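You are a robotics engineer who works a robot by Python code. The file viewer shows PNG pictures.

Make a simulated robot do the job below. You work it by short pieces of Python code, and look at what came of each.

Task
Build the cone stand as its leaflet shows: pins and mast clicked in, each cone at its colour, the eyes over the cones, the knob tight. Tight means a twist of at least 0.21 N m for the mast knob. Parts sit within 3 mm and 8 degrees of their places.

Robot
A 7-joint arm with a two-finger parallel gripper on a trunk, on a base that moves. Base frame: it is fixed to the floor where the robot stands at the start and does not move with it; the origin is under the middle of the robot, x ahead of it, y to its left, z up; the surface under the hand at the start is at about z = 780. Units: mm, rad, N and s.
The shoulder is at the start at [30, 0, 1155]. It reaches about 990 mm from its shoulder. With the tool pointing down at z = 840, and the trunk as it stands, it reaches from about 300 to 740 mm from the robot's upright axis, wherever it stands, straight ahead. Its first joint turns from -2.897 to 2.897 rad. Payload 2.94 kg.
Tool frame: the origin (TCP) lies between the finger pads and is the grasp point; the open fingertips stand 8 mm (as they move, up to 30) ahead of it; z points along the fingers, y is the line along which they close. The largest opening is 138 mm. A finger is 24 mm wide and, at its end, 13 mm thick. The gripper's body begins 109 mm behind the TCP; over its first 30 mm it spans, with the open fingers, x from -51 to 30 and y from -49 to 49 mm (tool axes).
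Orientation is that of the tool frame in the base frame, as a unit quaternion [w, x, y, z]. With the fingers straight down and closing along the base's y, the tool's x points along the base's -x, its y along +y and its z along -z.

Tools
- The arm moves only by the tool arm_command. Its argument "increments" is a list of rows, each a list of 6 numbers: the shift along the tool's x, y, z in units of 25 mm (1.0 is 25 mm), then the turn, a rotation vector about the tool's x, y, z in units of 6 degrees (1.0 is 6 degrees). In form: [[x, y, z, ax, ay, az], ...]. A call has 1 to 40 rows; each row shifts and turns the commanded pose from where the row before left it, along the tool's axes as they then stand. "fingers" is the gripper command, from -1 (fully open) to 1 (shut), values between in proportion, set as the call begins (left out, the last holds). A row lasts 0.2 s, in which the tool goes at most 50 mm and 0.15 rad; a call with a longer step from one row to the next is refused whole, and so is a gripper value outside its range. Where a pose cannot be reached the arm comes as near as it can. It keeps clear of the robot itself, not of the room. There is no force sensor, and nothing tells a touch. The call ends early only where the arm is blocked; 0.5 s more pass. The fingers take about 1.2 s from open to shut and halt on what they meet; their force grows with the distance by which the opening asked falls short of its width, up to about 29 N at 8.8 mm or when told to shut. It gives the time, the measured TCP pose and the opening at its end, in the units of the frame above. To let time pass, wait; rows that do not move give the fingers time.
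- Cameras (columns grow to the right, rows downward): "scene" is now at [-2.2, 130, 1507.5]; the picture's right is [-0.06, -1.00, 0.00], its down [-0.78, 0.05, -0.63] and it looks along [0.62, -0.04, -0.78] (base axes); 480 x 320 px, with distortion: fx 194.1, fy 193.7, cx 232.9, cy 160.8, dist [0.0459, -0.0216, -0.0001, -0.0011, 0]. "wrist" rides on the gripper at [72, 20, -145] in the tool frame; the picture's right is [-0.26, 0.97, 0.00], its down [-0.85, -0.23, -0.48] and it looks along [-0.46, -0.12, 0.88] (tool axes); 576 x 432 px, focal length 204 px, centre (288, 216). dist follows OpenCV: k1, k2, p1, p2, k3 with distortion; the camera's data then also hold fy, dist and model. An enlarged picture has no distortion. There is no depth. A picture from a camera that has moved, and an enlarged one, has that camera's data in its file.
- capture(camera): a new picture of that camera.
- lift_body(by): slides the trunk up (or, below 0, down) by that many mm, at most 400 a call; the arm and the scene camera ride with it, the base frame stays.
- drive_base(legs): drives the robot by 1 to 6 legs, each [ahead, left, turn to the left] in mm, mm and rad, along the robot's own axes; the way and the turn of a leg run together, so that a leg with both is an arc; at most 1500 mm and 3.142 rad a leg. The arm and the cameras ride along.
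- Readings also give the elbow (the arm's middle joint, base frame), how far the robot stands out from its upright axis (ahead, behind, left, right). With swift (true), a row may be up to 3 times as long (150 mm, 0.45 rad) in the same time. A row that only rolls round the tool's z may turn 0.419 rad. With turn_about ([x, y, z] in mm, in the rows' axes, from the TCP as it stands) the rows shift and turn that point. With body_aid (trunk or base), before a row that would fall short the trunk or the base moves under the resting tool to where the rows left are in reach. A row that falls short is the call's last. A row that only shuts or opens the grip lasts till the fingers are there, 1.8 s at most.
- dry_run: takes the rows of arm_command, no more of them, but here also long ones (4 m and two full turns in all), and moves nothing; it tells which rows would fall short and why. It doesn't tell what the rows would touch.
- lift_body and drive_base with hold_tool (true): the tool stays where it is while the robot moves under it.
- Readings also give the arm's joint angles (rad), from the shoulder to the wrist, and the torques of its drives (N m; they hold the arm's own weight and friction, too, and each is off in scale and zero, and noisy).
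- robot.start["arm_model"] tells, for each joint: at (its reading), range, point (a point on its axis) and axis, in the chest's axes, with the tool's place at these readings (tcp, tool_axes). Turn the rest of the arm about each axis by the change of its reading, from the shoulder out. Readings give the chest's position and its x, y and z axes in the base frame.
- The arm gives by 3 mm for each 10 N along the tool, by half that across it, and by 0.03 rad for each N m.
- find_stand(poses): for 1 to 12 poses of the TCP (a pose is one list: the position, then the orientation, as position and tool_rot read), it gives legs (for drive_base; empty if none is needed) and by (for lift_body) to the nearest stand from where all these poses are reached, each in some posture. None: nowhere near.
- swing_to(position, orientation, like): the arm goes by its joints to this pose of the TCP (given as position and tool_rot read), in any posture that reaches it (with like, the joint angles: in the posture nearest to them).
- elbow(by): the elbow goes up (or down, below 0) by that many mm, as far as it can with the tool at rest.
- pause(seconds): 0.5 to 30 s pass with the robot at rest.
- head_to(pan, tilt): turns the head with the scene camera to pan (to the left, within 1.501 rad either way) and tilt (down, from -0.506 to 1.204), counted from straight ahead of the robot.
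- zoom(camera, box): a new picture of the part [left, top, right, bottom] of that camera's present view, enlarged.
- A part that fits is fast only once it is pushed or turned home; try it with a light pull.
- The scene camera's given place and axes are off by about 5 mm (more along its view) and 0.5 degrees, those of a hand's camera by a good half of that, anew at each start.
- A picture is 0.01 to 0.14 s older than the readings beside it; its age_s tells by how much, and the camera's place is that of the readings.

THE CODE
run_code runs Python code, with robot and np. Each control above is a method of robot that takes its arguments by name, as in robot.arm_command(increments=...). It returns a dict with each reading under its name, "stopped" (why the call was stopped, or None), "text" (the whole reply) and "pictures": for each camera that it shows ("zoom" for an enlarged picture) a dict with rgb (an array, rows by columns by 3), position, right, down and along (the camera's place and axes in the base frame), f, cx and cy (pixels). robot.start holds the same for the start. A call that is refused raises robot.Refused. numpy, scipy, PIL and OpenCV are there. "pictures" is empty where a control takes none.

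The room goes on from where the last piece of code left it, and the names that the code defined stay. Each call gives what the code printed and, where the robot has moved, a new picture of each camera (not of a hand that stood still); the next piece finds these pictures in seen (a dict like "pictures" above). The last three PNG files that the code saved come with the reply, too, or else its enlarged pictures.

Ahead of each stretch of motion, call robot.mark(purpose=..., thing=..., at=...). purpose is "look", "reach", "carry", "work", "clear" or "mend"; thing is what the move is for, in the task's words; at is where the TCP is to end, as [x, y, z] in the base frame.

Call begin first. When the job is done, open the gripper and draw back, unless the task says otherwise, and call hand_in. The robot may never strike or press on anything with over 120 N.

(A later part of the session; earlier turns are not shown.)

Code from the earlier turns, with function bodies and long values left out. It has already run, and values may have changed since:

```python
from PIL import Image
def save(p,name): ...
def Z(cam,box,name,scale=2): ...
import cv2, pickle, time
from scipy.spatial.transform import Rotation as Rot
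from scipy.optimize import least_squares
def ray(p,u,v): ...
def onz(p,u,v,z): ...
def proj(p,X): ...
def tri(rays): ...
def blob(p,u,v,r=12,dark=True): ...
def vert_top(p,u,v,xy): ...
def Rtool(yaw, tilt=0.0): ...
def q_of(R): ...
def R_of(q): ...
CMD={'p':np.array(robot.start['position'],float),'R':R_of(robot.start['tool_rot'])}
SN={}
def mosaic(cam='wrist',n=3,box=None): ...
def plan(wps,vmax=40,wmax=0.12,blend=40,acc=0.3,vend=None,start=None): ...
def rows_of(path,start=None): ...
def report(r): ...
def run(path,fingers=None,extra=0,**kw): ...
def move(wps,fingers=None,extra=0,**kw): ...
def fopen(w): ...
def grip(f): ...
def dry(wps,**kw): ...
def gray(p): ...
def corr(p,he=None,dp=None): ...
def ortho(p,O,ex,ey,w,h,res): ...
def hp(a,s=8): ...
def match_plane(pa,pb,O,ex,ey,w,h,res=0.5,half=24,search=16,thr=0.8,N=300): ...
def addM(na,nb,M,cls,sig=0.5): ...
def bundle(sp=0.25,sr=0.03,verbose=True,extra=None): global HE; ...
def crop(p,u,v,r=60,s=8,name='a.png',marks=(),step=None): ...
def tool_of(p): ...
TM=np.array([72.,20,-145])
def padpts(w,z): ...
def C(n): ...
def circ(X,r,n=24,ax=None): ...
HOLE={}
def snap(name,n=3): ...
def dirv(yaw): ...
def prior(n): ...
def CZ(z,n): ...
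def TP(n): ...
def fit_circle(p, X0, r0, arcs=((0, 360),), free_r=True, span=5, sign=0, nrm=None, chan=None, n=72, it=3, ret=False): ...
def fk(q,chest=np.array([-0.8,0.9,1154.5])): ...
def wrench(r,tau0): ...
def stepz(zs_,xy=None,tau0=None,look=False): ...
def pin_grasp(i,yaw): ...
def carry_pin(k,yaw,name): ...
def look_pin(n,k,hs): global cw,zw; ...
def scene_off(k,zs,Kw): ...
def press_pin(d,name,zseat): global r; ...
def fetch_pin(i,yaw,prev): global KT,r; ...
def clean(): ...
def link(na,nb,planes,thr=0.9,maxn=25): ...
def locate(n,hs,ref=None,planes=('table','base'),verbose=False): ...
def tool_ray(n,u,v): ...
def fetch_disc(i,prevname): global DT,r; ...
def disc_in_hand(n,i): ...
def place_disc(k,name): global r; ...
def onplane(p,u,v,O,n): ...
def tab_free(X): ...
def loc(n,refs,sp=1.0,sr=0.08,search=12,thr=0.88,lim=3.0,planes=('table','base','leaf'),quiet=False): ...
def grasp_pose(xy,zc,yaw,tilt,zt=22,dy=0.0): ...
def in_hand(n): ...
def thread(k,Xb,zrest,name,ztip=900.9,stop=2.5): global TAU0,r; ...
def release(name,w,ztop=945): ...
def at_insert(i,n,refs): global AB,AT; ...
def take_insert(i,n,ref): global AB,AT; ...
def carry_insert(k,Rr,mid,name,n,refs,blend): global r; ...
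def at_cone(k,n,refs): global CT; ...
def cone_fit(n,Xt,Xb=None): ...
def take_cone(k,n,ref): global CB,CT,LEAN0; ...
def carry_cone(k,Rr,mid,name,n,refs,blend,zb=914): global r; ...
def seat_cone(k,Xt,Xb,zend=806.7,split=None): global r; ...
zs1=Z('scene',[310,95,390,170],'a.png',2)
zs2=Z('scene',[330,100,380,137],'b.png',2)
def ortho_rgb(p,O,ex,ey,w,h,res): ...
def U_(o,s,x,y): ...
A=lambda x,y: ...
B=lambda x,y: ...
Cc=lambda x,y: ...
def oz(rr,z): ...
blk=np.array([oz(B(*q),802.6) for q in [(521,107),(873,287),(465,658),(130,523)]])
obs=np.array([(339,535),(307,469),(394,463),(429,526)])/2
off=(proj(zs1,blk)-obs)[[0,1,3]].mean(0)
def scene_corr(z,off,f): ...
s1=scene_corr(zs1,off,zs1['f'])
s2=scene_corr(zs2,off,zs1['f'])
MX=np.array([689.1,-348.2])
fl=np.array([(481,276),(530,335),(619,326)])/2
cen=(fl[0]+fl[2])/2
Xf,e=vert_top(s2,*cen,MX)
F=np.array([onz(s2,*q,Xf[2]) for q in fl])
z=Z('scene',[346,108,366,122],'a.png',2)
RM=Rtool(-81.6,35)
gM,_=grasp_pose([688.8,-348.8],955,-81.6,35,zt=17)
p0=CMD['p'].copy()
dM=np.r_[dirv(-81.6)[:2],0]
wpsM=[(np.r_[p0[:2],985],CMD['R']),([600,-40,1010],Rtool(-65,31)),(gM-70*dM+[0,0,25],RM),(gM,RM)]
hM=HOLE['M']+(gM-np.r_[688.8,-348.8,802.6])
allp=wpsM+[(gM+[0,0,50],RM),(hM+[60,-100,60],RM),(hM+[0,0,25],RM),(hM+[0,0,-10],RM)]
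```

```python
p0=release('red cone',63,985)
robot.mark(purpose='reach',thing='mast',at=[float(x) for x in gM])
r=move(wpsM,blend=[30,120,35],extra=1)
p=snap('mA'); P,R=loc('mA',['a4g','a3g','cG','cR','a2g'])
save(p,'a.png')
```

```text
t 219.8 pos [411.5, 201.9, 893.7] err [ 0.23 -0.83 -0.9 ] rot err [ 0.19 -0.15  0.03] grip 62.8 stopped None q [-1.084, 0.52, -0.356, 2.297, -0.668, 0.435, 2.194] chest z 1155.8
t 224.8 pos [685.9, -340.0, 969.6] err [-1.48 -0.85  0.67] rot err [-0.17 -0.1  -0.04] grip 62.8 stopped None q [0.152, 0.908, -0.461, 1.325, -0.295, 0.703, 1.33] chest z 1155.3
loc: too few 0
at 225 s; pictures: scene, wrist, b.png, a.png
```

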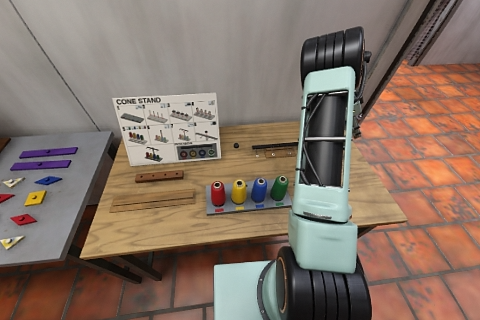

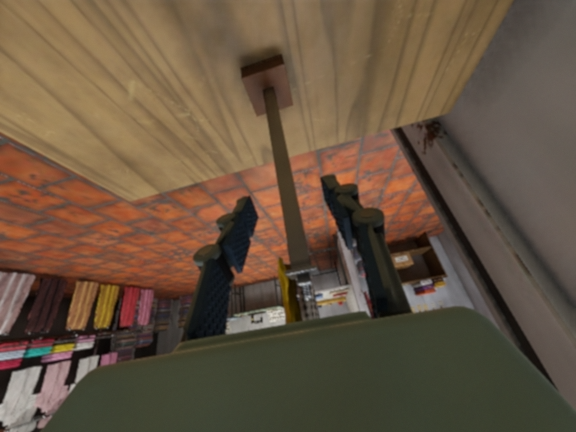

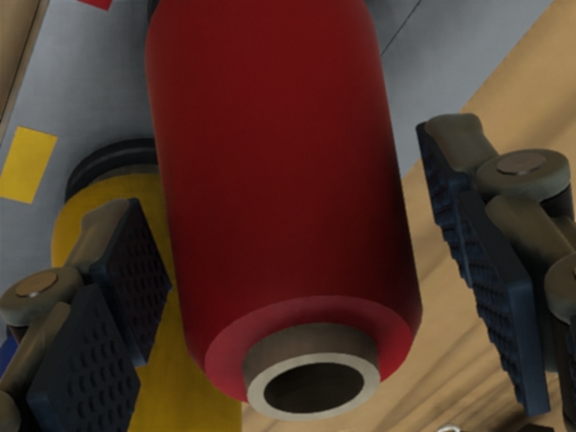

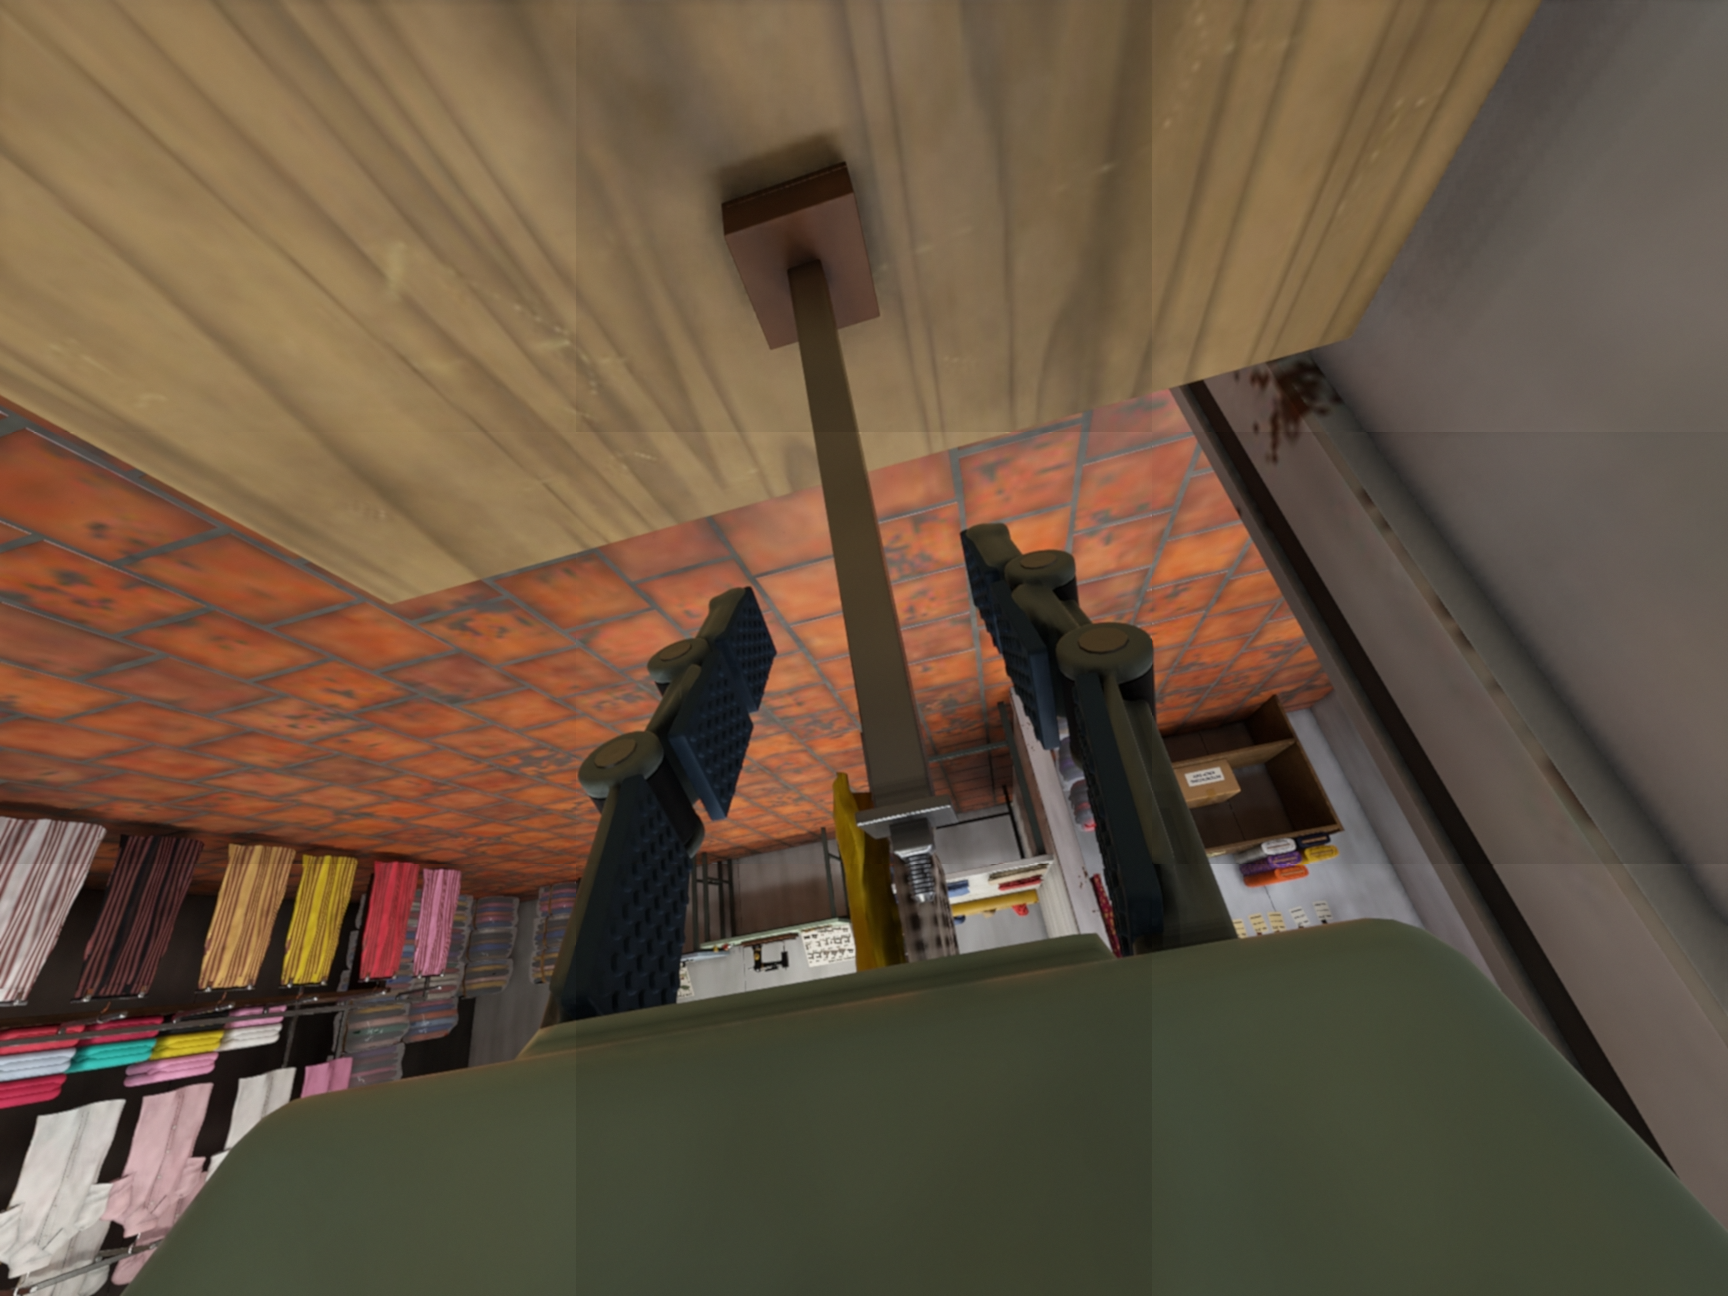

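```python
from scipy.ndimage import map_coordinates
def edge_pts(p,Xa,Xb,n=20,span=5,sign=0,chan=None,sig=0.8):
    g=cv2.GaussianBlur(p['rgb'].astype(np.float32),(0,0),sig)
    if chan is not None: g=(g@np.array(chan,np.float32))[...,None]
    a,b=proj(p,Xa),proj(p,Xb); t=np.linspace(0,1,n)[:,None]; U=a+(b-a)*t; d=(b-a)/np.linalg.norm(b-a); N=np.array([-d[1],d[0]])
    s=np.arange(-span,span+.01,0.2); Q=U[:,None]+s[None,:,None]*N
    V=np.stack([map_coordinates(g[...,c],[Q[...,1]-.5,Q[...,0]-.5],order=3,mode='nearest') for c in range(g.shape[2])],-1)
    G=np.gradient(V,axis=1); G=np.linalg.norm(G,axis=2) if sign==0 else sign*G.mean(2)
    j=G.argmax(1); return Q[np.arange(n),j],s[j]
def dline(p,Xa,Xb,E):
    a,b=proj(p,Xa),proj(p,Xb); d=(b-a)/np.linalg.norm(b-a); return (E-a)@np.array([-d[1],d[0]])
c=C('mA')
def seg(a,b,n=12): return np.array(a)+(np.array(b)-np.array(a))*np.linspace(0,1,n)[:,None]
def sq(cen,h,yaw=8.4): 
    e1=np.array([np.cos(np.radians(yaw)),np.sin(np.radians(yaw)),0]); e2=np.array([-e1[1],e1[0],0]); return np.array([cen+h*(a*e1+b*e2) for a,b in ((-1,1),(1,1),(1,-1),(-1,-1))])
marks=[proj(c,seg(blk[i],blk[(i+1)%4])) for i in range(4)]+[proj(c,seg(sq(np.r_[MX,803.6],6.5)[i],sq(np.r_[MX,1017],6.5)[i],40)) for i in (0,1)]+[proj(c,sq(np.r_[MX,1019.2],11))]
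crop(c,805,260,150,4,'a.png',marks); crop(c,890,780,200,3,'b.png',marks)
```

```text
a.png origin 655 147 scale 4
b.png origin 690 630 scale 3
at 225 s; pictures: a.png, b.png
```

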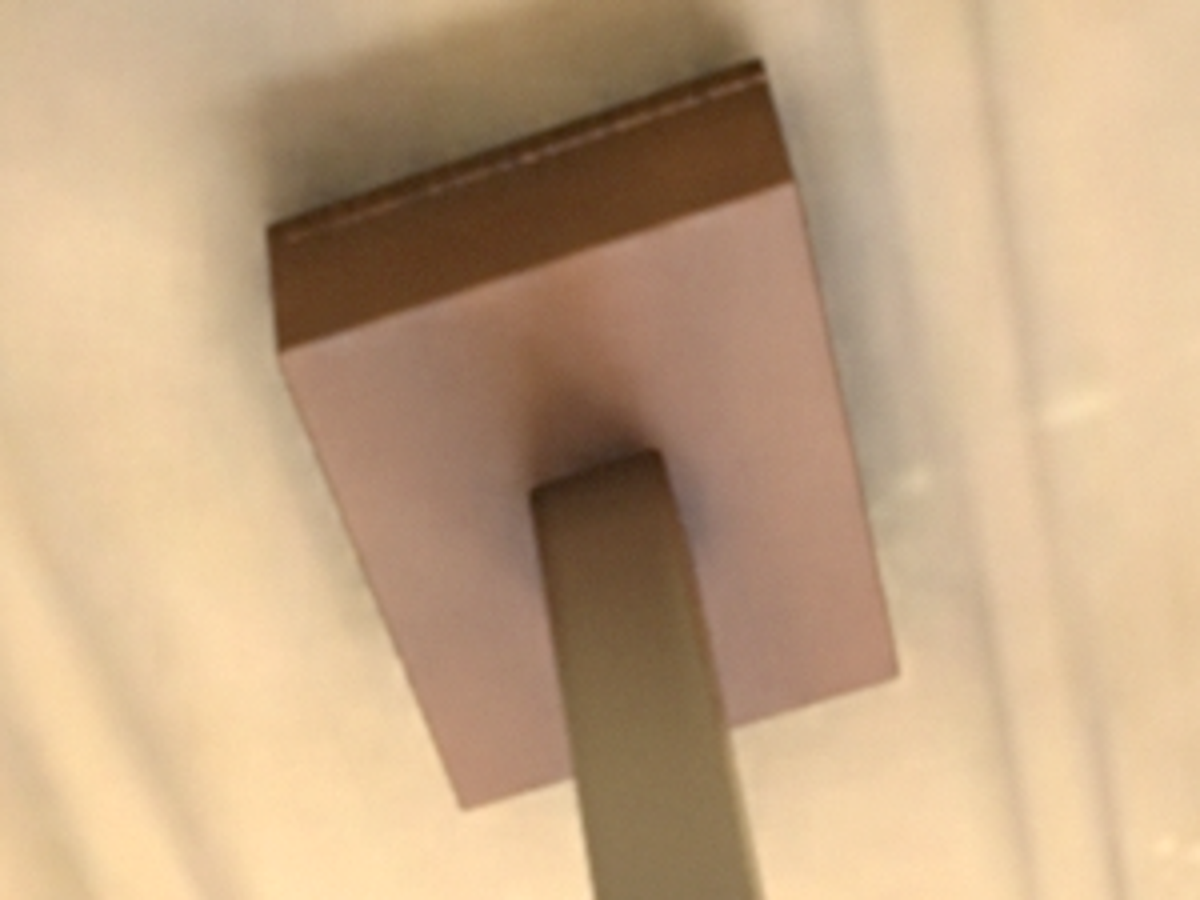

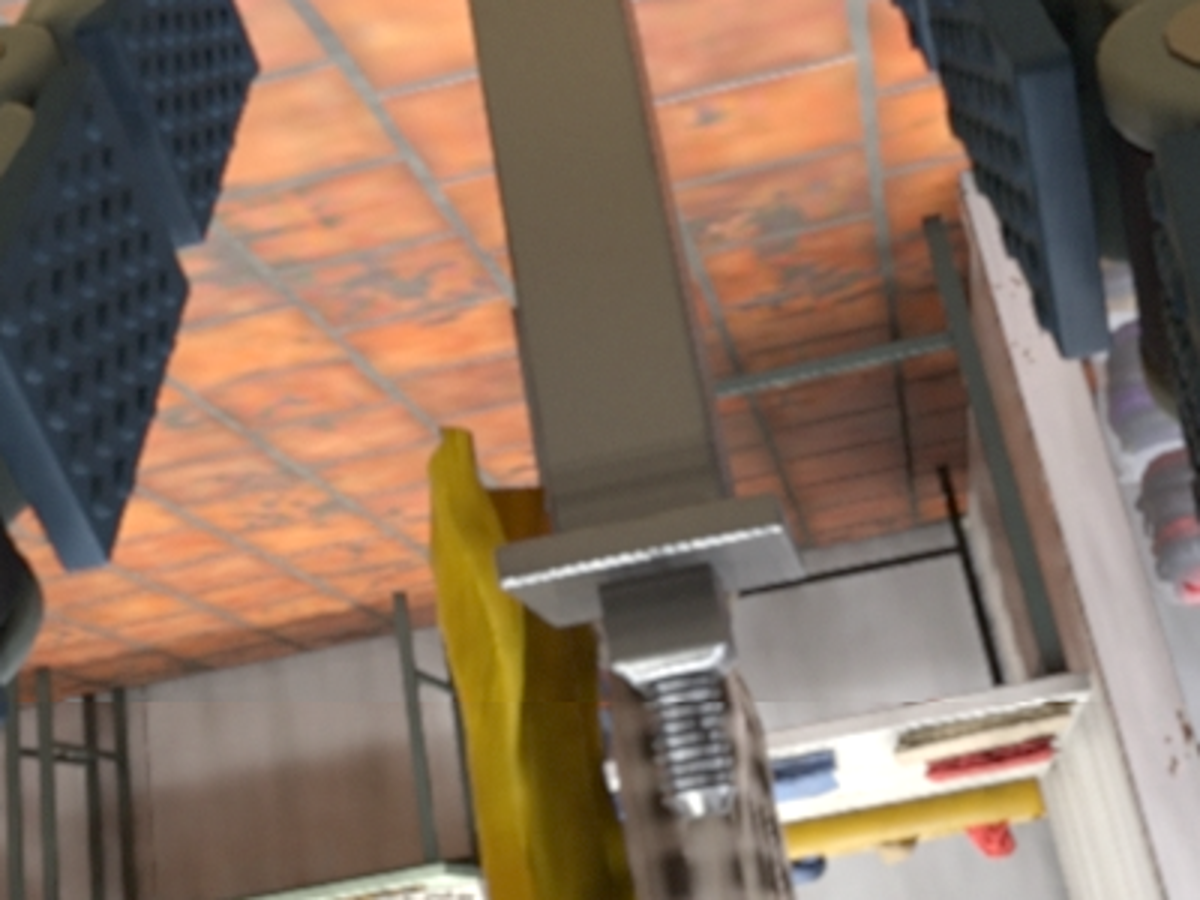

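```python
RMAST=Rtool(-81.6,35)
names=list(SN.keys()); s=SN['kR']
for k in range(2,22):
    RM=Rot.concatenate([SN[n]['R'].inv()*Rot.from_matrix(np.array([SN[n]['right'],SN[n]['down'],SN[n]['along']]).T) for n in names[:k]]).mean()
    R=Rot.from_matrix(np.array([s['right'],s['down'],s['along']]).T)*RM.inv(); Pc=s['pos0']-R.apply(TM)
    print(k,names[k-1],np.abs(0.2*Pc+0.5*s['tcp']+0.3*s['cmd']+R.apply(TM)-s['position']).max())
```

```text
2 h1 0.0
3 g1 0.10236660435884914
4 i1 0.09273742637924443
5 i1b 0.081130351066804
6 i1c 0.13431273413243616
7 i1d 0.1544371112790941
8 i1e 0.16032133838962181
9 i1f 0.17752830152608112
10 g2 0.172433748254889
11 i2 0.14885397260786704
12 i2b 0.1278083757827062
13 g3 0.13466631196320122
14 i3 0.14517583599899808
15 g4 0.15415732567726081
16 i4 0.1513187181815283
17 i4b 0.14658856979031043
18 d1 0.1410616613090383
19 e1 0.151214911302759
20 d2 0.14874344234345926
21 eB 0.15882344735553033
at 225 s; pictures: none, as the robot has not moved
```

```python
RM=Rot.concatenate([SN[n]['R'].inv()*Rot.from_matrix(np.array([SN[n]['right'],SN[n]['down'],SN[n]['along']]).T) for n in names[:2]]).mean(); RM_KEEP=RM
P,R=loc('mA',['a4g','a3g','cG','cR','a2g']); c=C('mA')
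marks=[proj(c,seg(blk[i],blk[(i+1)%4])) for i in range(4)]+[proj(c,seg(sq(np.r_[MX,803.6],6.5)[i],sq(np.r_[MX,1017],6.5)[i],40)) for i in (0,1)]+[proj(c,sq(np.r_[MX,1019.2],11))]
crop(c,805,260,150,4,'a.png',marks); crop(c,890,780,200,3,'b.png',marks)
```

```text
mA pts {'table': 39, 'base': 0, 'leaf': 0} dp [ 0.19 -0.96 -0.12 -0.07  0.07  0.02] rms 0.63 P [ 686.32 -340.8   969.15] P-cmd [-1.06 -1.64  0.22] P-read [ 0.42 -0.8  -0.45] rot-cmd [-0.08 -0.05 -0.02]
a.png origin 655 147 scale 4
b.png origin 690 630 scale 3
at 225 s; pictures: a.png, b.png
```

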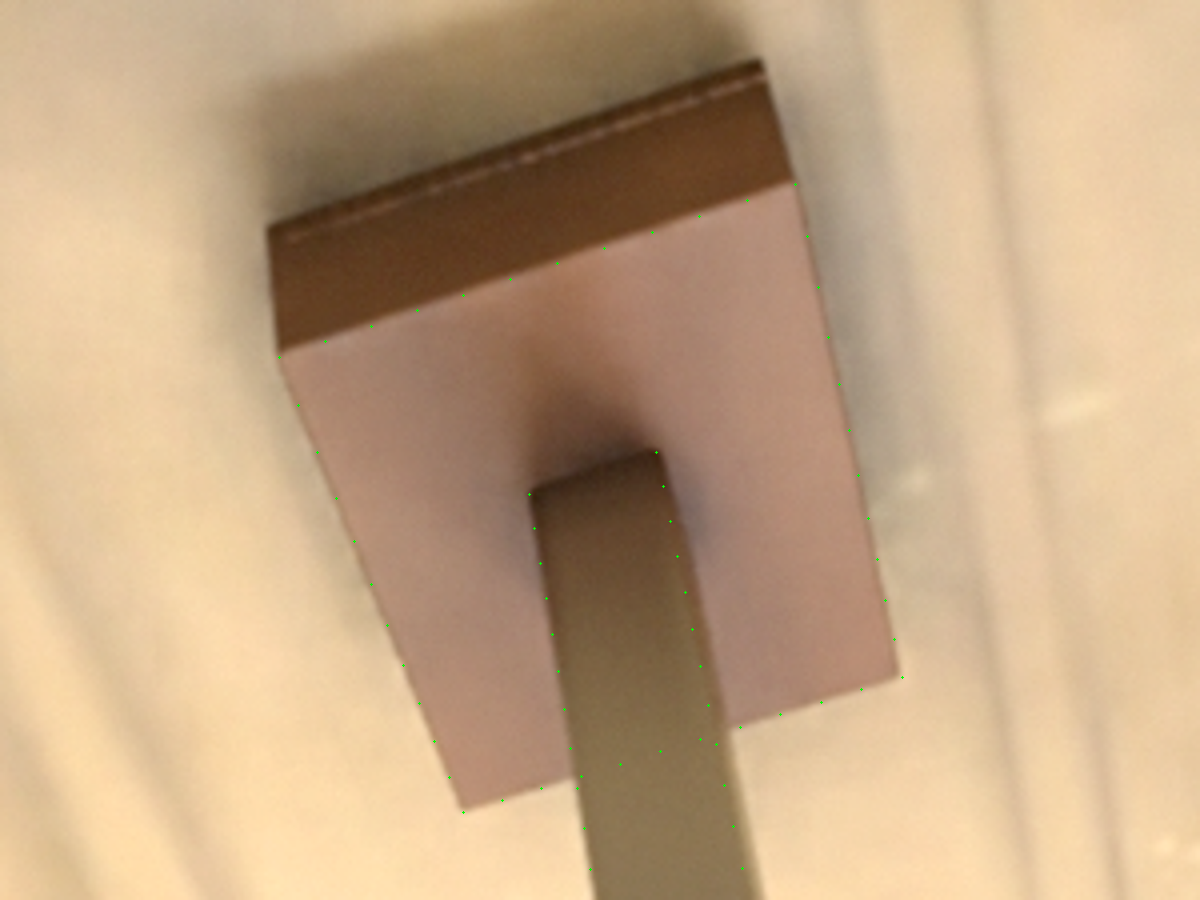

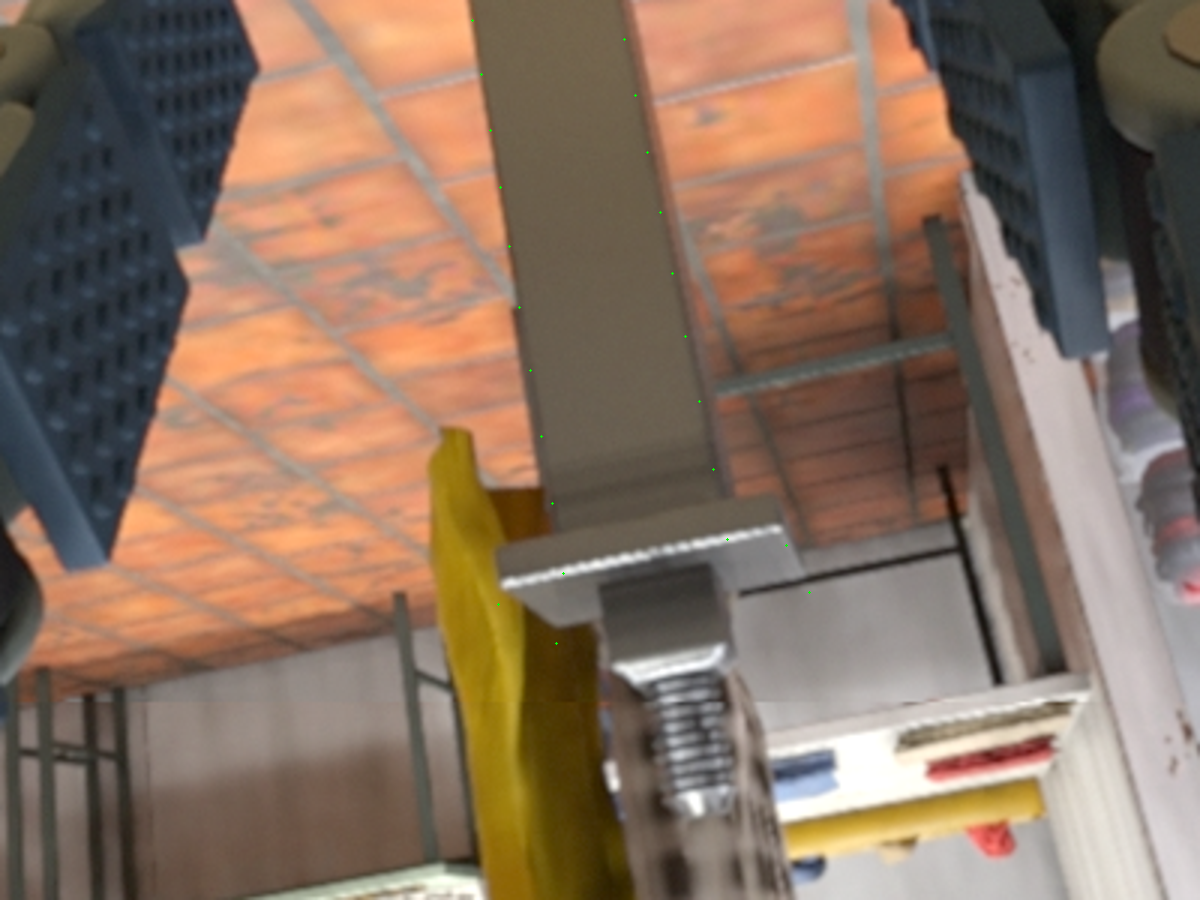

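```python
zt0=robot.zoom(camera='wrist',box=[256,240,352,312])['pictures']['zoom']; zt0=CZ(zt0,'mA'); Image.fromarray(zt0['rgb']).resize((1152,864),Image.BICUBIC).save('c.png')
print(R.inv().apply(np.r_[MX,955]-P))
tg=CMD['p']+RMAST.apply([0,1.9,0])
robot.mark(purpose='reach',thing='mast',at=[float(x) for x in tg])
r=run([(tg,RMAST)],fingers=1,extra=3)
p=snap('mB'); p['free']=False; P,R=loc('mB',['mA']); c=C('mB')
marks=[proj(c,seg(blk[i],blk[(i+1)%4])) for i in range(4)]+[proj(c,seg(sq(np.r_[MX,803.6],6.5)[i],sq(np.r_[MX,1015],6.5)[i],40)) for i in (0,1)]+[proj(c,sq(np.r_[MX,1017.7],11))]
crop(c,805,260,150,4,'a.png',marks); crop(c,890,720,300,2,'b.png',marks)
```

```text
[ 1.81  1.66 16.02]
t 225.7 pos [688.6, -338.9, 968.5] err [-0.66 -0.02 -0.43] rot err [-0.07 -0.04 -0.14] grip 13.9 stopped None q [0.15, 0.913, -0.461, 1.316, -0.293, 0.709, 1.332] chest z 1155.3
mB pts {'table': 25, 'base': 0, 'leaf': 0} dp [ 0.27 -1.02  0.87 -0.07  0.05 -0.07] rms 0.59 P [ 688.96 -340.14  969.18] P-cmd [-0.3  -1.26  0.25] P-read [ 0.36 -1.24  0.68] rot-cmd [-0.11 -0.06 -0.02]
a.png origin 655 147 scale 4
b.png origin 590 495 scale 2
at 226 s; pictures: scene, wrist, c.png, a.png, b.png
```

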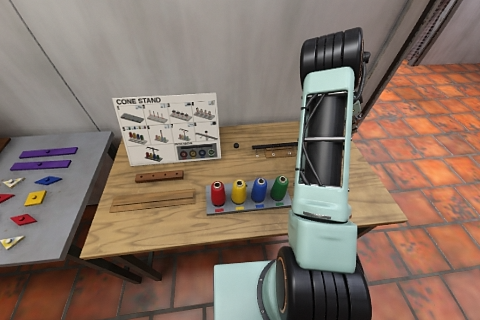

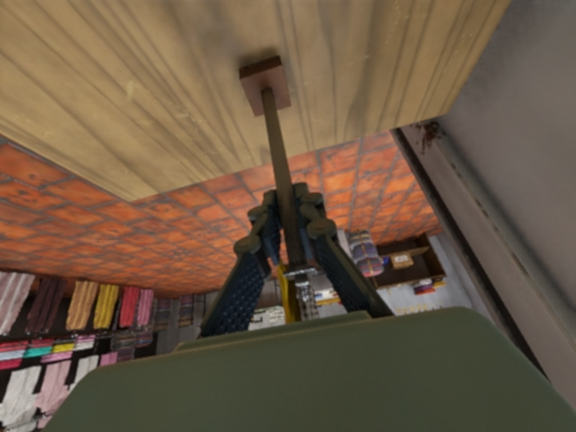

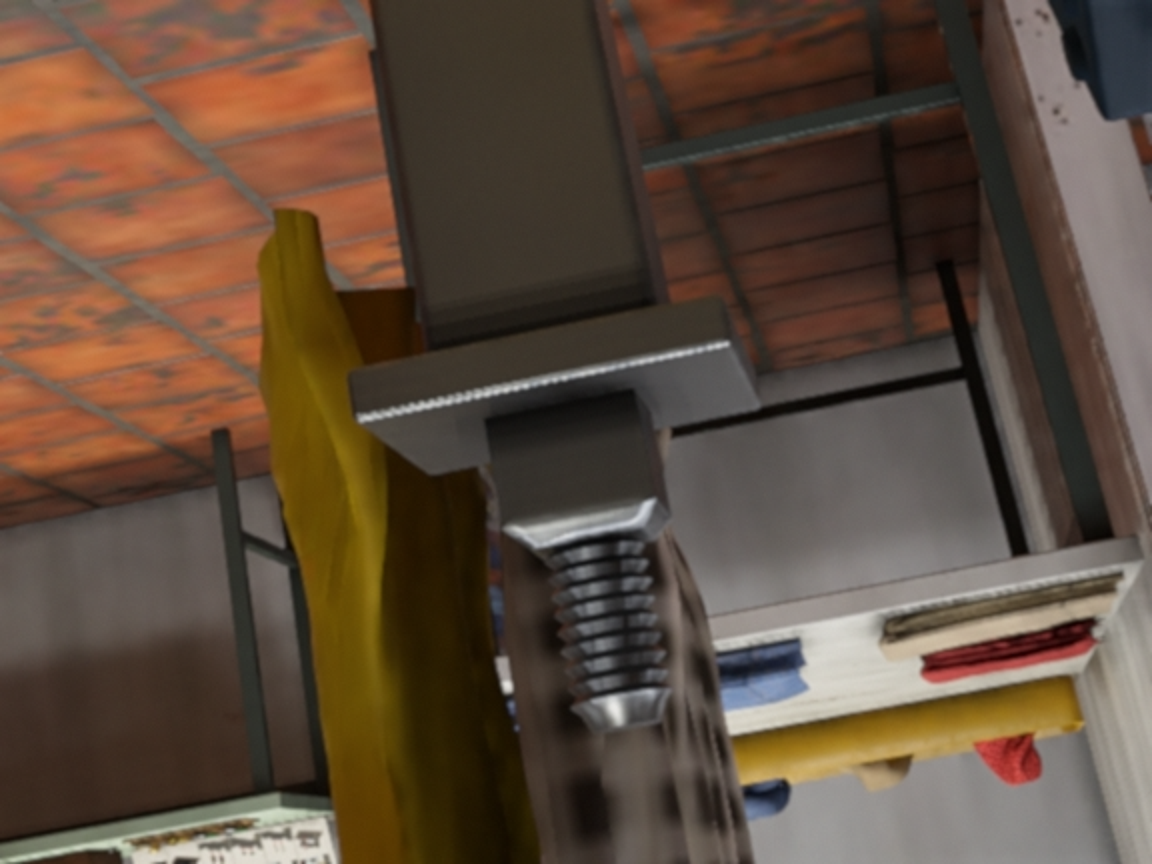

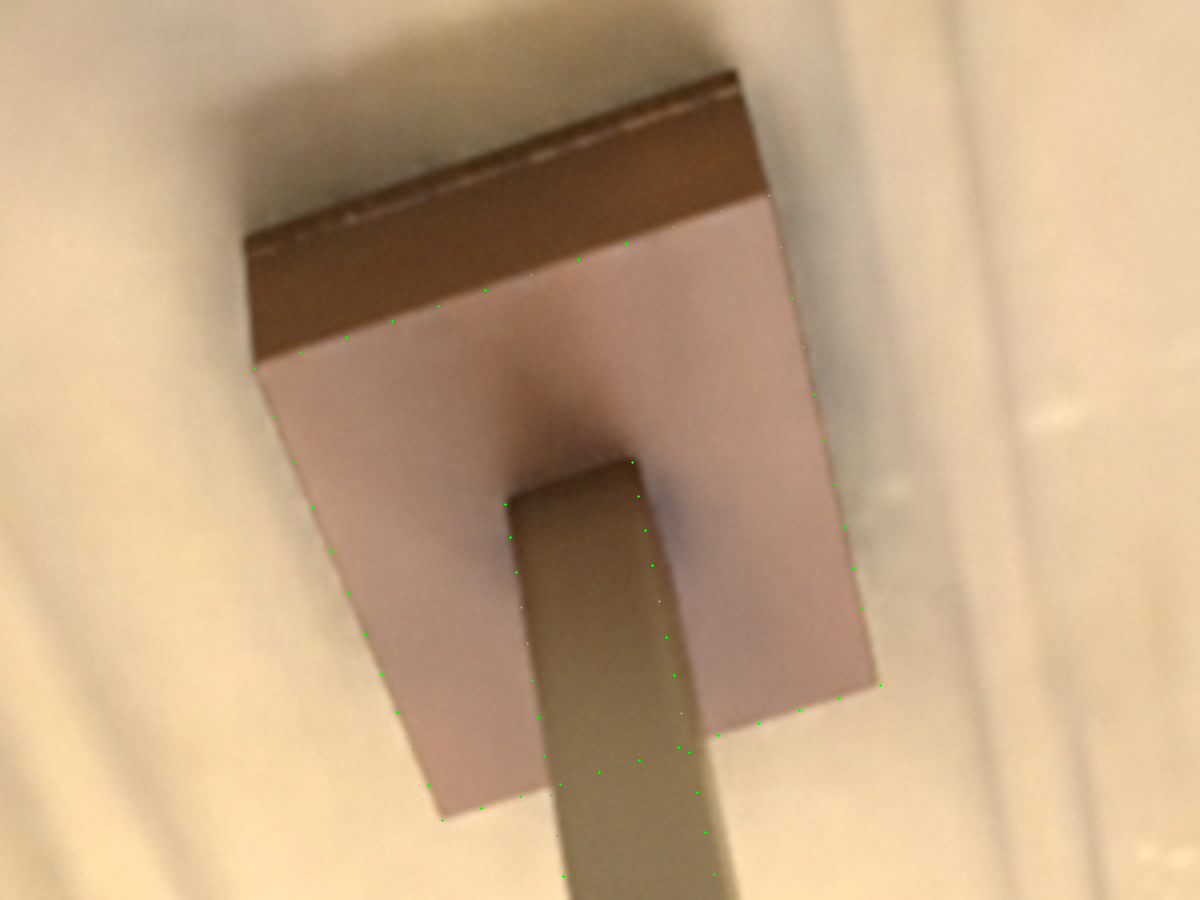

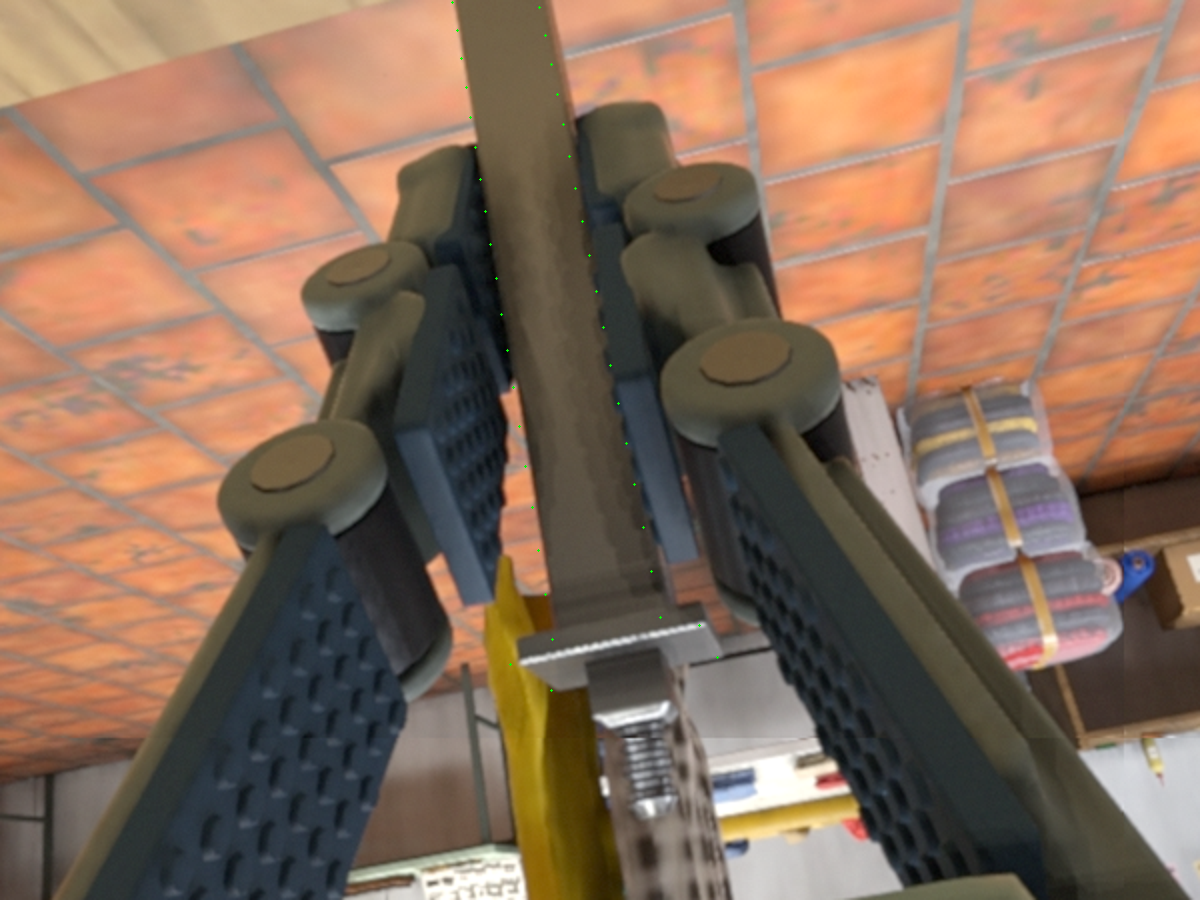

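```python
def Z6(n,u,v):
    # 6x picture round pixel (u,v) of the 3x mosaic
    x0=min(max(round(u/3)-48,0),480); y0=min(max(round(v/3)-36,0),360)
    return CZ(robot.zoom(camera='wrist',box=[x0,y0,x0+96,y0+72])['pictures']['zoom'],n)
zb0=Z6('mB',800,255); zt1=Z6('mB',900,830)
PB,RB=TP('mB'); SH=RB.inv().apply(np.r_[689.4,-348.05,803.6]-PB); print('shoulder in tool',SH)
p0=CMD['p'].copy()
tg=np.r_[HOLE['M'][:2],831]-RMAST.apply(SH); print(tg)
robot.mark(purpose='carry',thing='mast',at=[float(tg[0]),float(tg[1]),float(tg[2]-30)])
r=move([(p0+[0,0,70],RMAST),(tg+[25,-35,35],RMAST),(tg+[0,0,14],RMAST),(tg,RMAST)],blend=[35,40,8],extra=1)
p=snap('mC'); P,R=loc('mC',['s2','eR','kY','kR','kB2','kG']); c=C('mC')
Sx=P+R.apply(SH); print('shoulder',Sx,Sx-HOLE['M'])
zb1=Z6('mC',800,255); zt2=Z6('mC',900,830)
crop(zb1,288,216,288,2,'a.png',[proj(zb1,sq(Sx,6.5)),proj(zb1,sq(HOLE['M'],5.5))]); crop(zb0,288,216,288,2,'b.png',[proj(zb0,sq(PB+RB.apply(SH),6.5))])
```

```text
shoulder in tool [ 88.79  -0.83 139.98]
[489.99  95.53 996.59]
t 229.7 pos [489.5, 92.6, 995.5] err [-0.49 -2.93 -1.09] rot err [-0.22 -0.05 -0.15] grip 13.9 stopped None q [-0.873, 0.508, -0.482, 1.974, -0.408, 0.99, 2.218] chest z 1155.3
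mC pts {'table': 79, 'base': 9, 'leaf': 0} dp [-0.39 -1.09 -0.06 -0.02  0.08 -0.03] rms 0.37 P [489.17  92.72 995.77] P-cmd [-0.83 -2.81 -0.83] P-read [-0.33  0.12  0.27] rot-cmd [-0.12 -0.01 -0.02]
shoulder [489.46  84.76 830.19] [-0.81 -3.17 29.55]
a.png origin 0 0 scale 2
b.png origin 0 0 scale 2
at 230 s; pictures: scene, wrist, a.png, b.png
```

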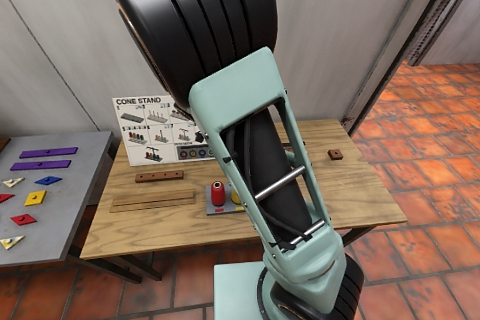

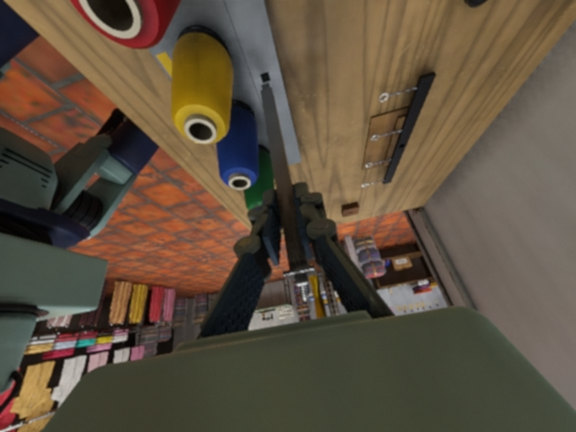

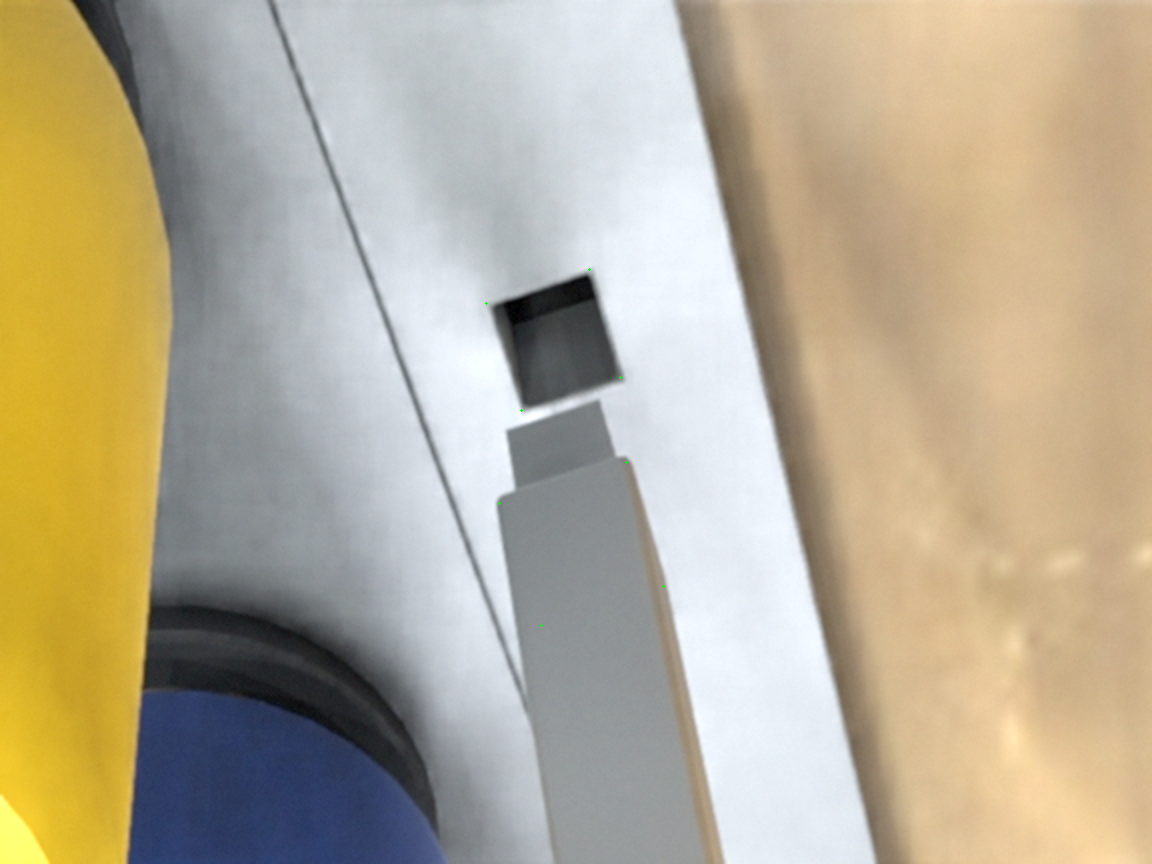

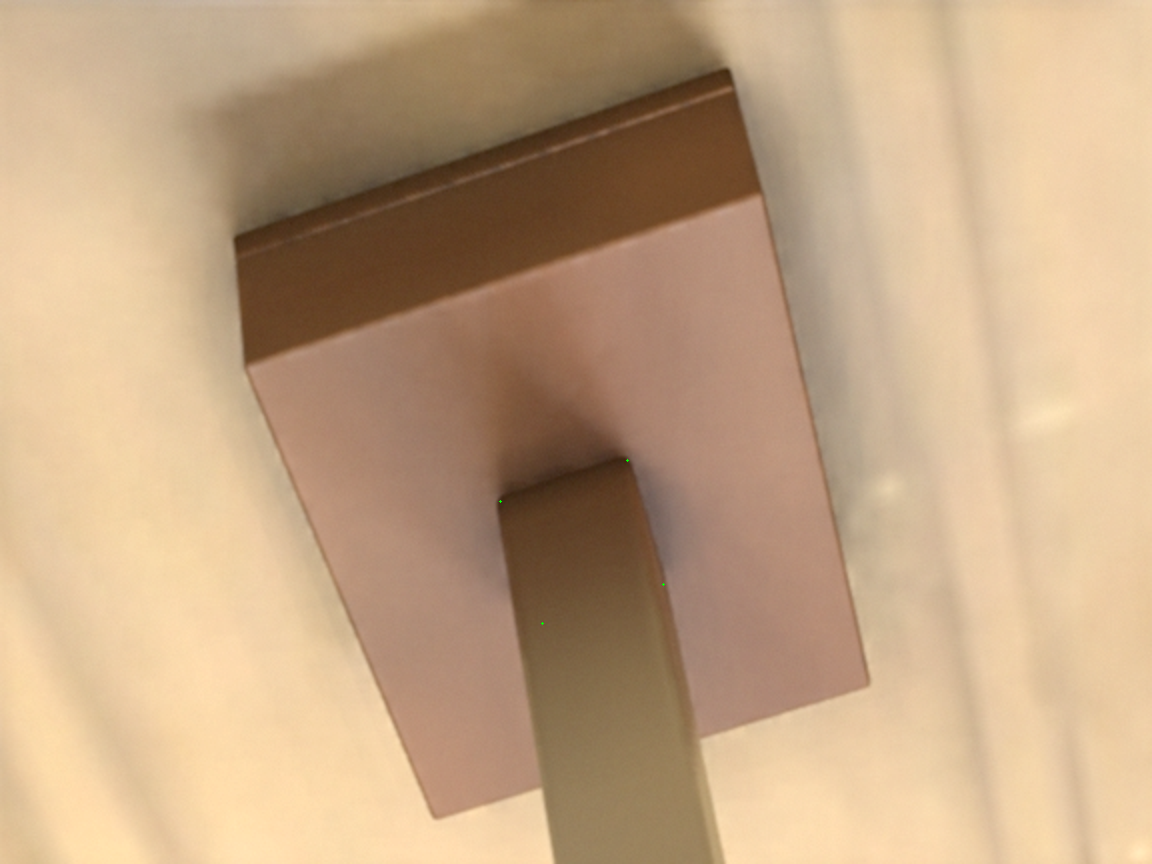

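```python
EA=np.array([np.cos(np.radians(8.3)),np.sin(np.radians(8.3)),0]); EB=np.array([-EA[1],EA[0],0]); EZ=np.array([0,0,1.])
def line2(p,a,b,n=15,span=4,sign=0,trim=0.12,sig=1.0):
    # refine an image edge between pixels a and b; returns point and direction
    g=cv2.GaussianBlur(p['rgb'].astype(np.float32),(0,0),sig); a=np.array(a,float); b=np.array(b,float)
    for it in range(2):
        t=np.linspace(trim,1-trim,n)[:,None]; U=a+(b-a)*t; d=(b-a)/np.linalg.norm(b-a); N=np.array([-d[1],d[0]])
        s=np.arange(-span,span+.01,0.1); Q=U[:,None]+s[None,:,None]*N
        V=np.stack([map_coordinates(g[...,c],[Q[...,1]-.5,Q[...,0]-.5],order=3,mode='nearest') for c in range(3)],-1)
        G=np.gradient(V,axis=1); G=np.linalg.norm(G,axis=2) if sign==0 else sign*G.mean(2)
        e=s[G.argmax(1)]; o=least_squares(lambda x:x[0]+x[1]*t[:,0]-e,[np.median(e),0],loss='cauchy',f_scale=0.3).x
        a=a+N*o[0]; b=b+N*(o[0]+o[1]); span=max(2,span*0.6)
    return a,b
def inter(l1,l2):
    (a,b),(c,d)=l1,l2; t=np.linalg.solve(np.array([b-a,c-d]).T,c-a); return a+(b-a)*t[0]
def quad(p,pts,**kw):
    L=[line2(p,pts[i],pts[(i+1)%4],**kw) for i in range(4)]; return np.array([inter(L[i-1],L[i]) for i in range(4)])
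def ab(X): X=np.array(X); return np.stack([X@EA,X@EB,X[...,2]],-1)
hq=quad(zb1,np.array([(490,305),(591,271),(624,379),(523,412)])/2); H=np.array([onz(zb1,*q,800.66) for q in hq]); print('hole',ab(H),ab(H).mean(0),'map',ab(HOLE['M']))
bp=np.array([(248,367),(762,194),(871,684),(434,819)])/2
L=[line2(zb0,bp[0],bp[1]),line2(zb0,bp[1],bp[2]),line2(zb0,bp[2],np.array([705,737])/2),line2(zb0,bp[3],bp[0]),line2(zb0,np.array([535,790])/2,bp[3])]
bq=np.array([inter(L[3],L[0]),inter(L[0],L[1]),inter(L[1],L[2]),inter(L[4],L[3])]); Bq=np.array([onz(zb0,*q,802.6) for q in bq]); print('block',ab(Bq),ab(Bq).mean(0),'map',ab(blk).mean(0))
lb=line2(zb0,np.array([236,238])/2,np.array([728,69])/2); print('block foot',[ab(onz(zb0,*q,780.82)) for q in lb])
ls=line2(zb0,np.array([502,497])/2,np.array([626,458])/2,span=3); print('shoulder@802.6',[ab(onz(zb0,*q,802.6)) for q in ls],ls)
ls1=line2(zb1,np.array([502,496])/2,np.array([626,457])/2,span=3); print(ls1)
lt=line2(zb1,np.array([507,430])/2,np.array([599,400])/2,span=2.5); print(lt)
crop(zb1,280,200,80,7,'a.png',[hq[:1],hq[1:2],hq[2:3],hq[3:],lt[0][None],lt[1][None],ls1[0][None],ls1[1][None]])
crop(zb0,280,240,80,7,'b.png',[ls[0][None],ls[1][None]])
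```

```text
hole [[492.45  21.41 800.66]
 [503.34  21.43 800.66]
 [503.62  10.4  800.66]
 [492.45  10.49 800.66]] [497.96  15.94 800.66] map [497.83  16.23 800.64]
block [[ 606.83 -419.11  802.6 ]
 [ 656.4  -419.26  802.6 ]
 [ 656.42 -468.85  802.6 ]
 [ 606.91 -468.78  802.6 ]] [ 631.64 -444.    802.6 ] map [ 631.91 -444.04  802.6 ]
block foot [array([ 607.22, -419.16,  780.82]), array([ 656.52, -419.2 ,  780.82])]
shoulder@802.6 [array([ 625.66, -437.39,  802.6 ]), array([ 638.33, -437.36,  802.6 ])] (array([250.61, 247.26]), array([312.37, 227.01]))
(array([250.56, 246.59]), array([312.39, 226.57]))
(array([253.52, 215.07]), array([299.41, 199.73]))
a.png origin 200 140 scale 7
b.png origin 200 180 scale 7
at 230 s; pictures: a.png, b.png
```

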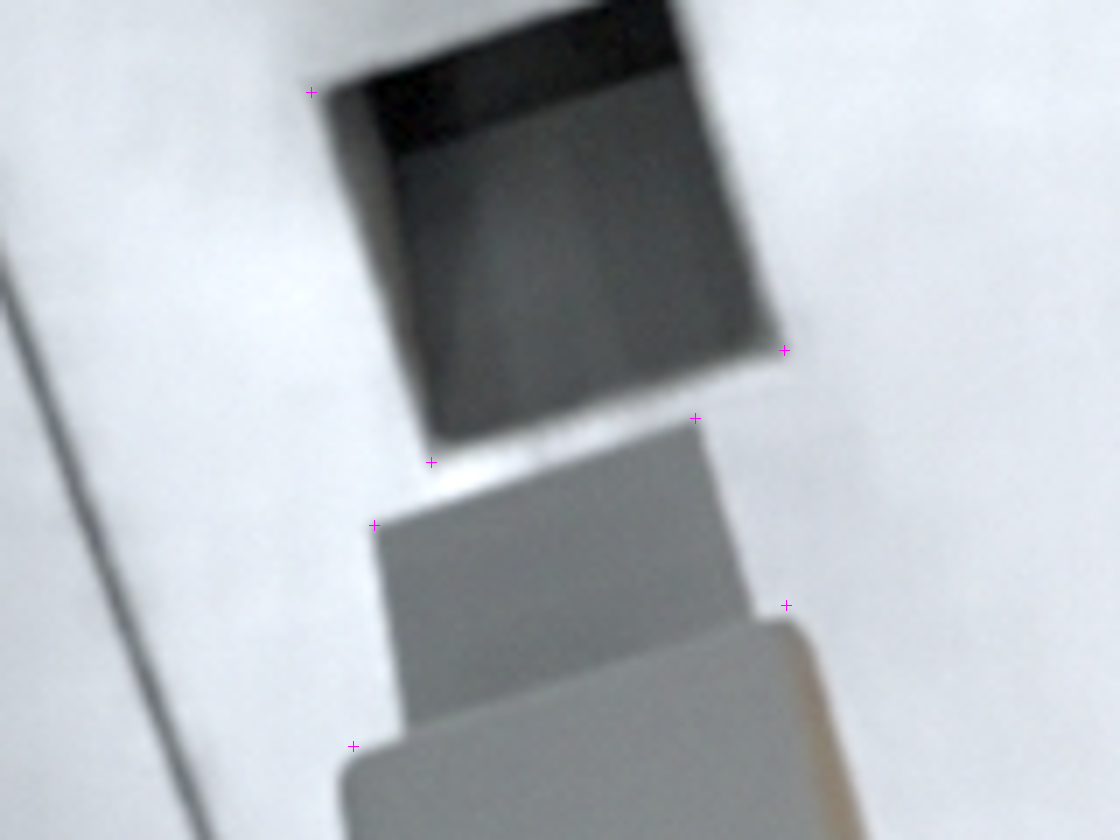

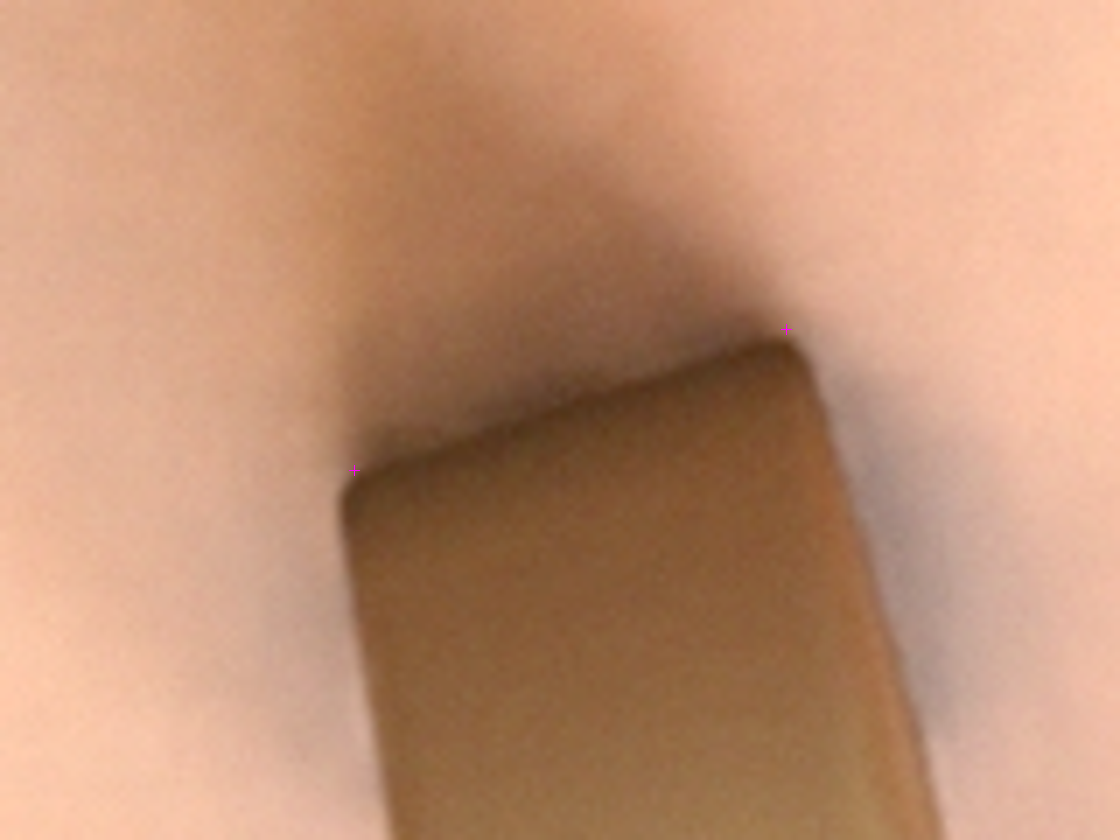

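```python
def xyz(a,b,z): return a*EA+b*EB+z*EZ
SH=RB.inv().apply(xyz(632.0,-443.9,803.2)-PB)
# mast axis in the hand: from the flange corners (top face z=1017.7 when standing)
def flange(p,n):
    P,R=TP(n); return p
print(proj(zt1,sq(np.r_[MX,1017.7],11)))
crop(zt1,288,216,288,2,'a.png'); crop(zt2,288,216,288,2,'b.png')
P,R=TP('mC'); Sx=P+R.apply(SH); up=(R*RB.inv()).apply([0.003,0.0,1]); print(ab(Sx),up)
T=np.array([onplane(zb1,*q,Sx+5*EB,EB) for q in lt]); print('tenon edge',ab(T))
lL=line2(zb1,lt[0],np.array([516,487])/2,span=2.5); lR=line2(zb1,lt[1],np.array([615,456])/2,span=2.5)
cT=np.array([inter(lL,lt),inter(lR,lt)]); T=np.array([onplane(zb1,*q,Sx+5*EB,EB) for q in cT]); print('tenon corners',ab(T),ab(T).mean(0))
```

```text
[[178.14 208.33]
 [367.66 169.28]
 [385.67 201.3 ]
 [219.08 235.01]]
a.png origin 0 0 scale 2
b.png origin 0 0 scale 2
[496.64  13.24 829.79] [0. 0. 1.]
tenon edge [[491.7   18.24 816.45]
 [501.4   18.24 816.35]]
tenon corners [[491.58  18.24 816.45]
 [501.44  18.24 816.35]] [496.51  18.24 816.4 ]
at 230 s; pictures: a.png, b.png
```

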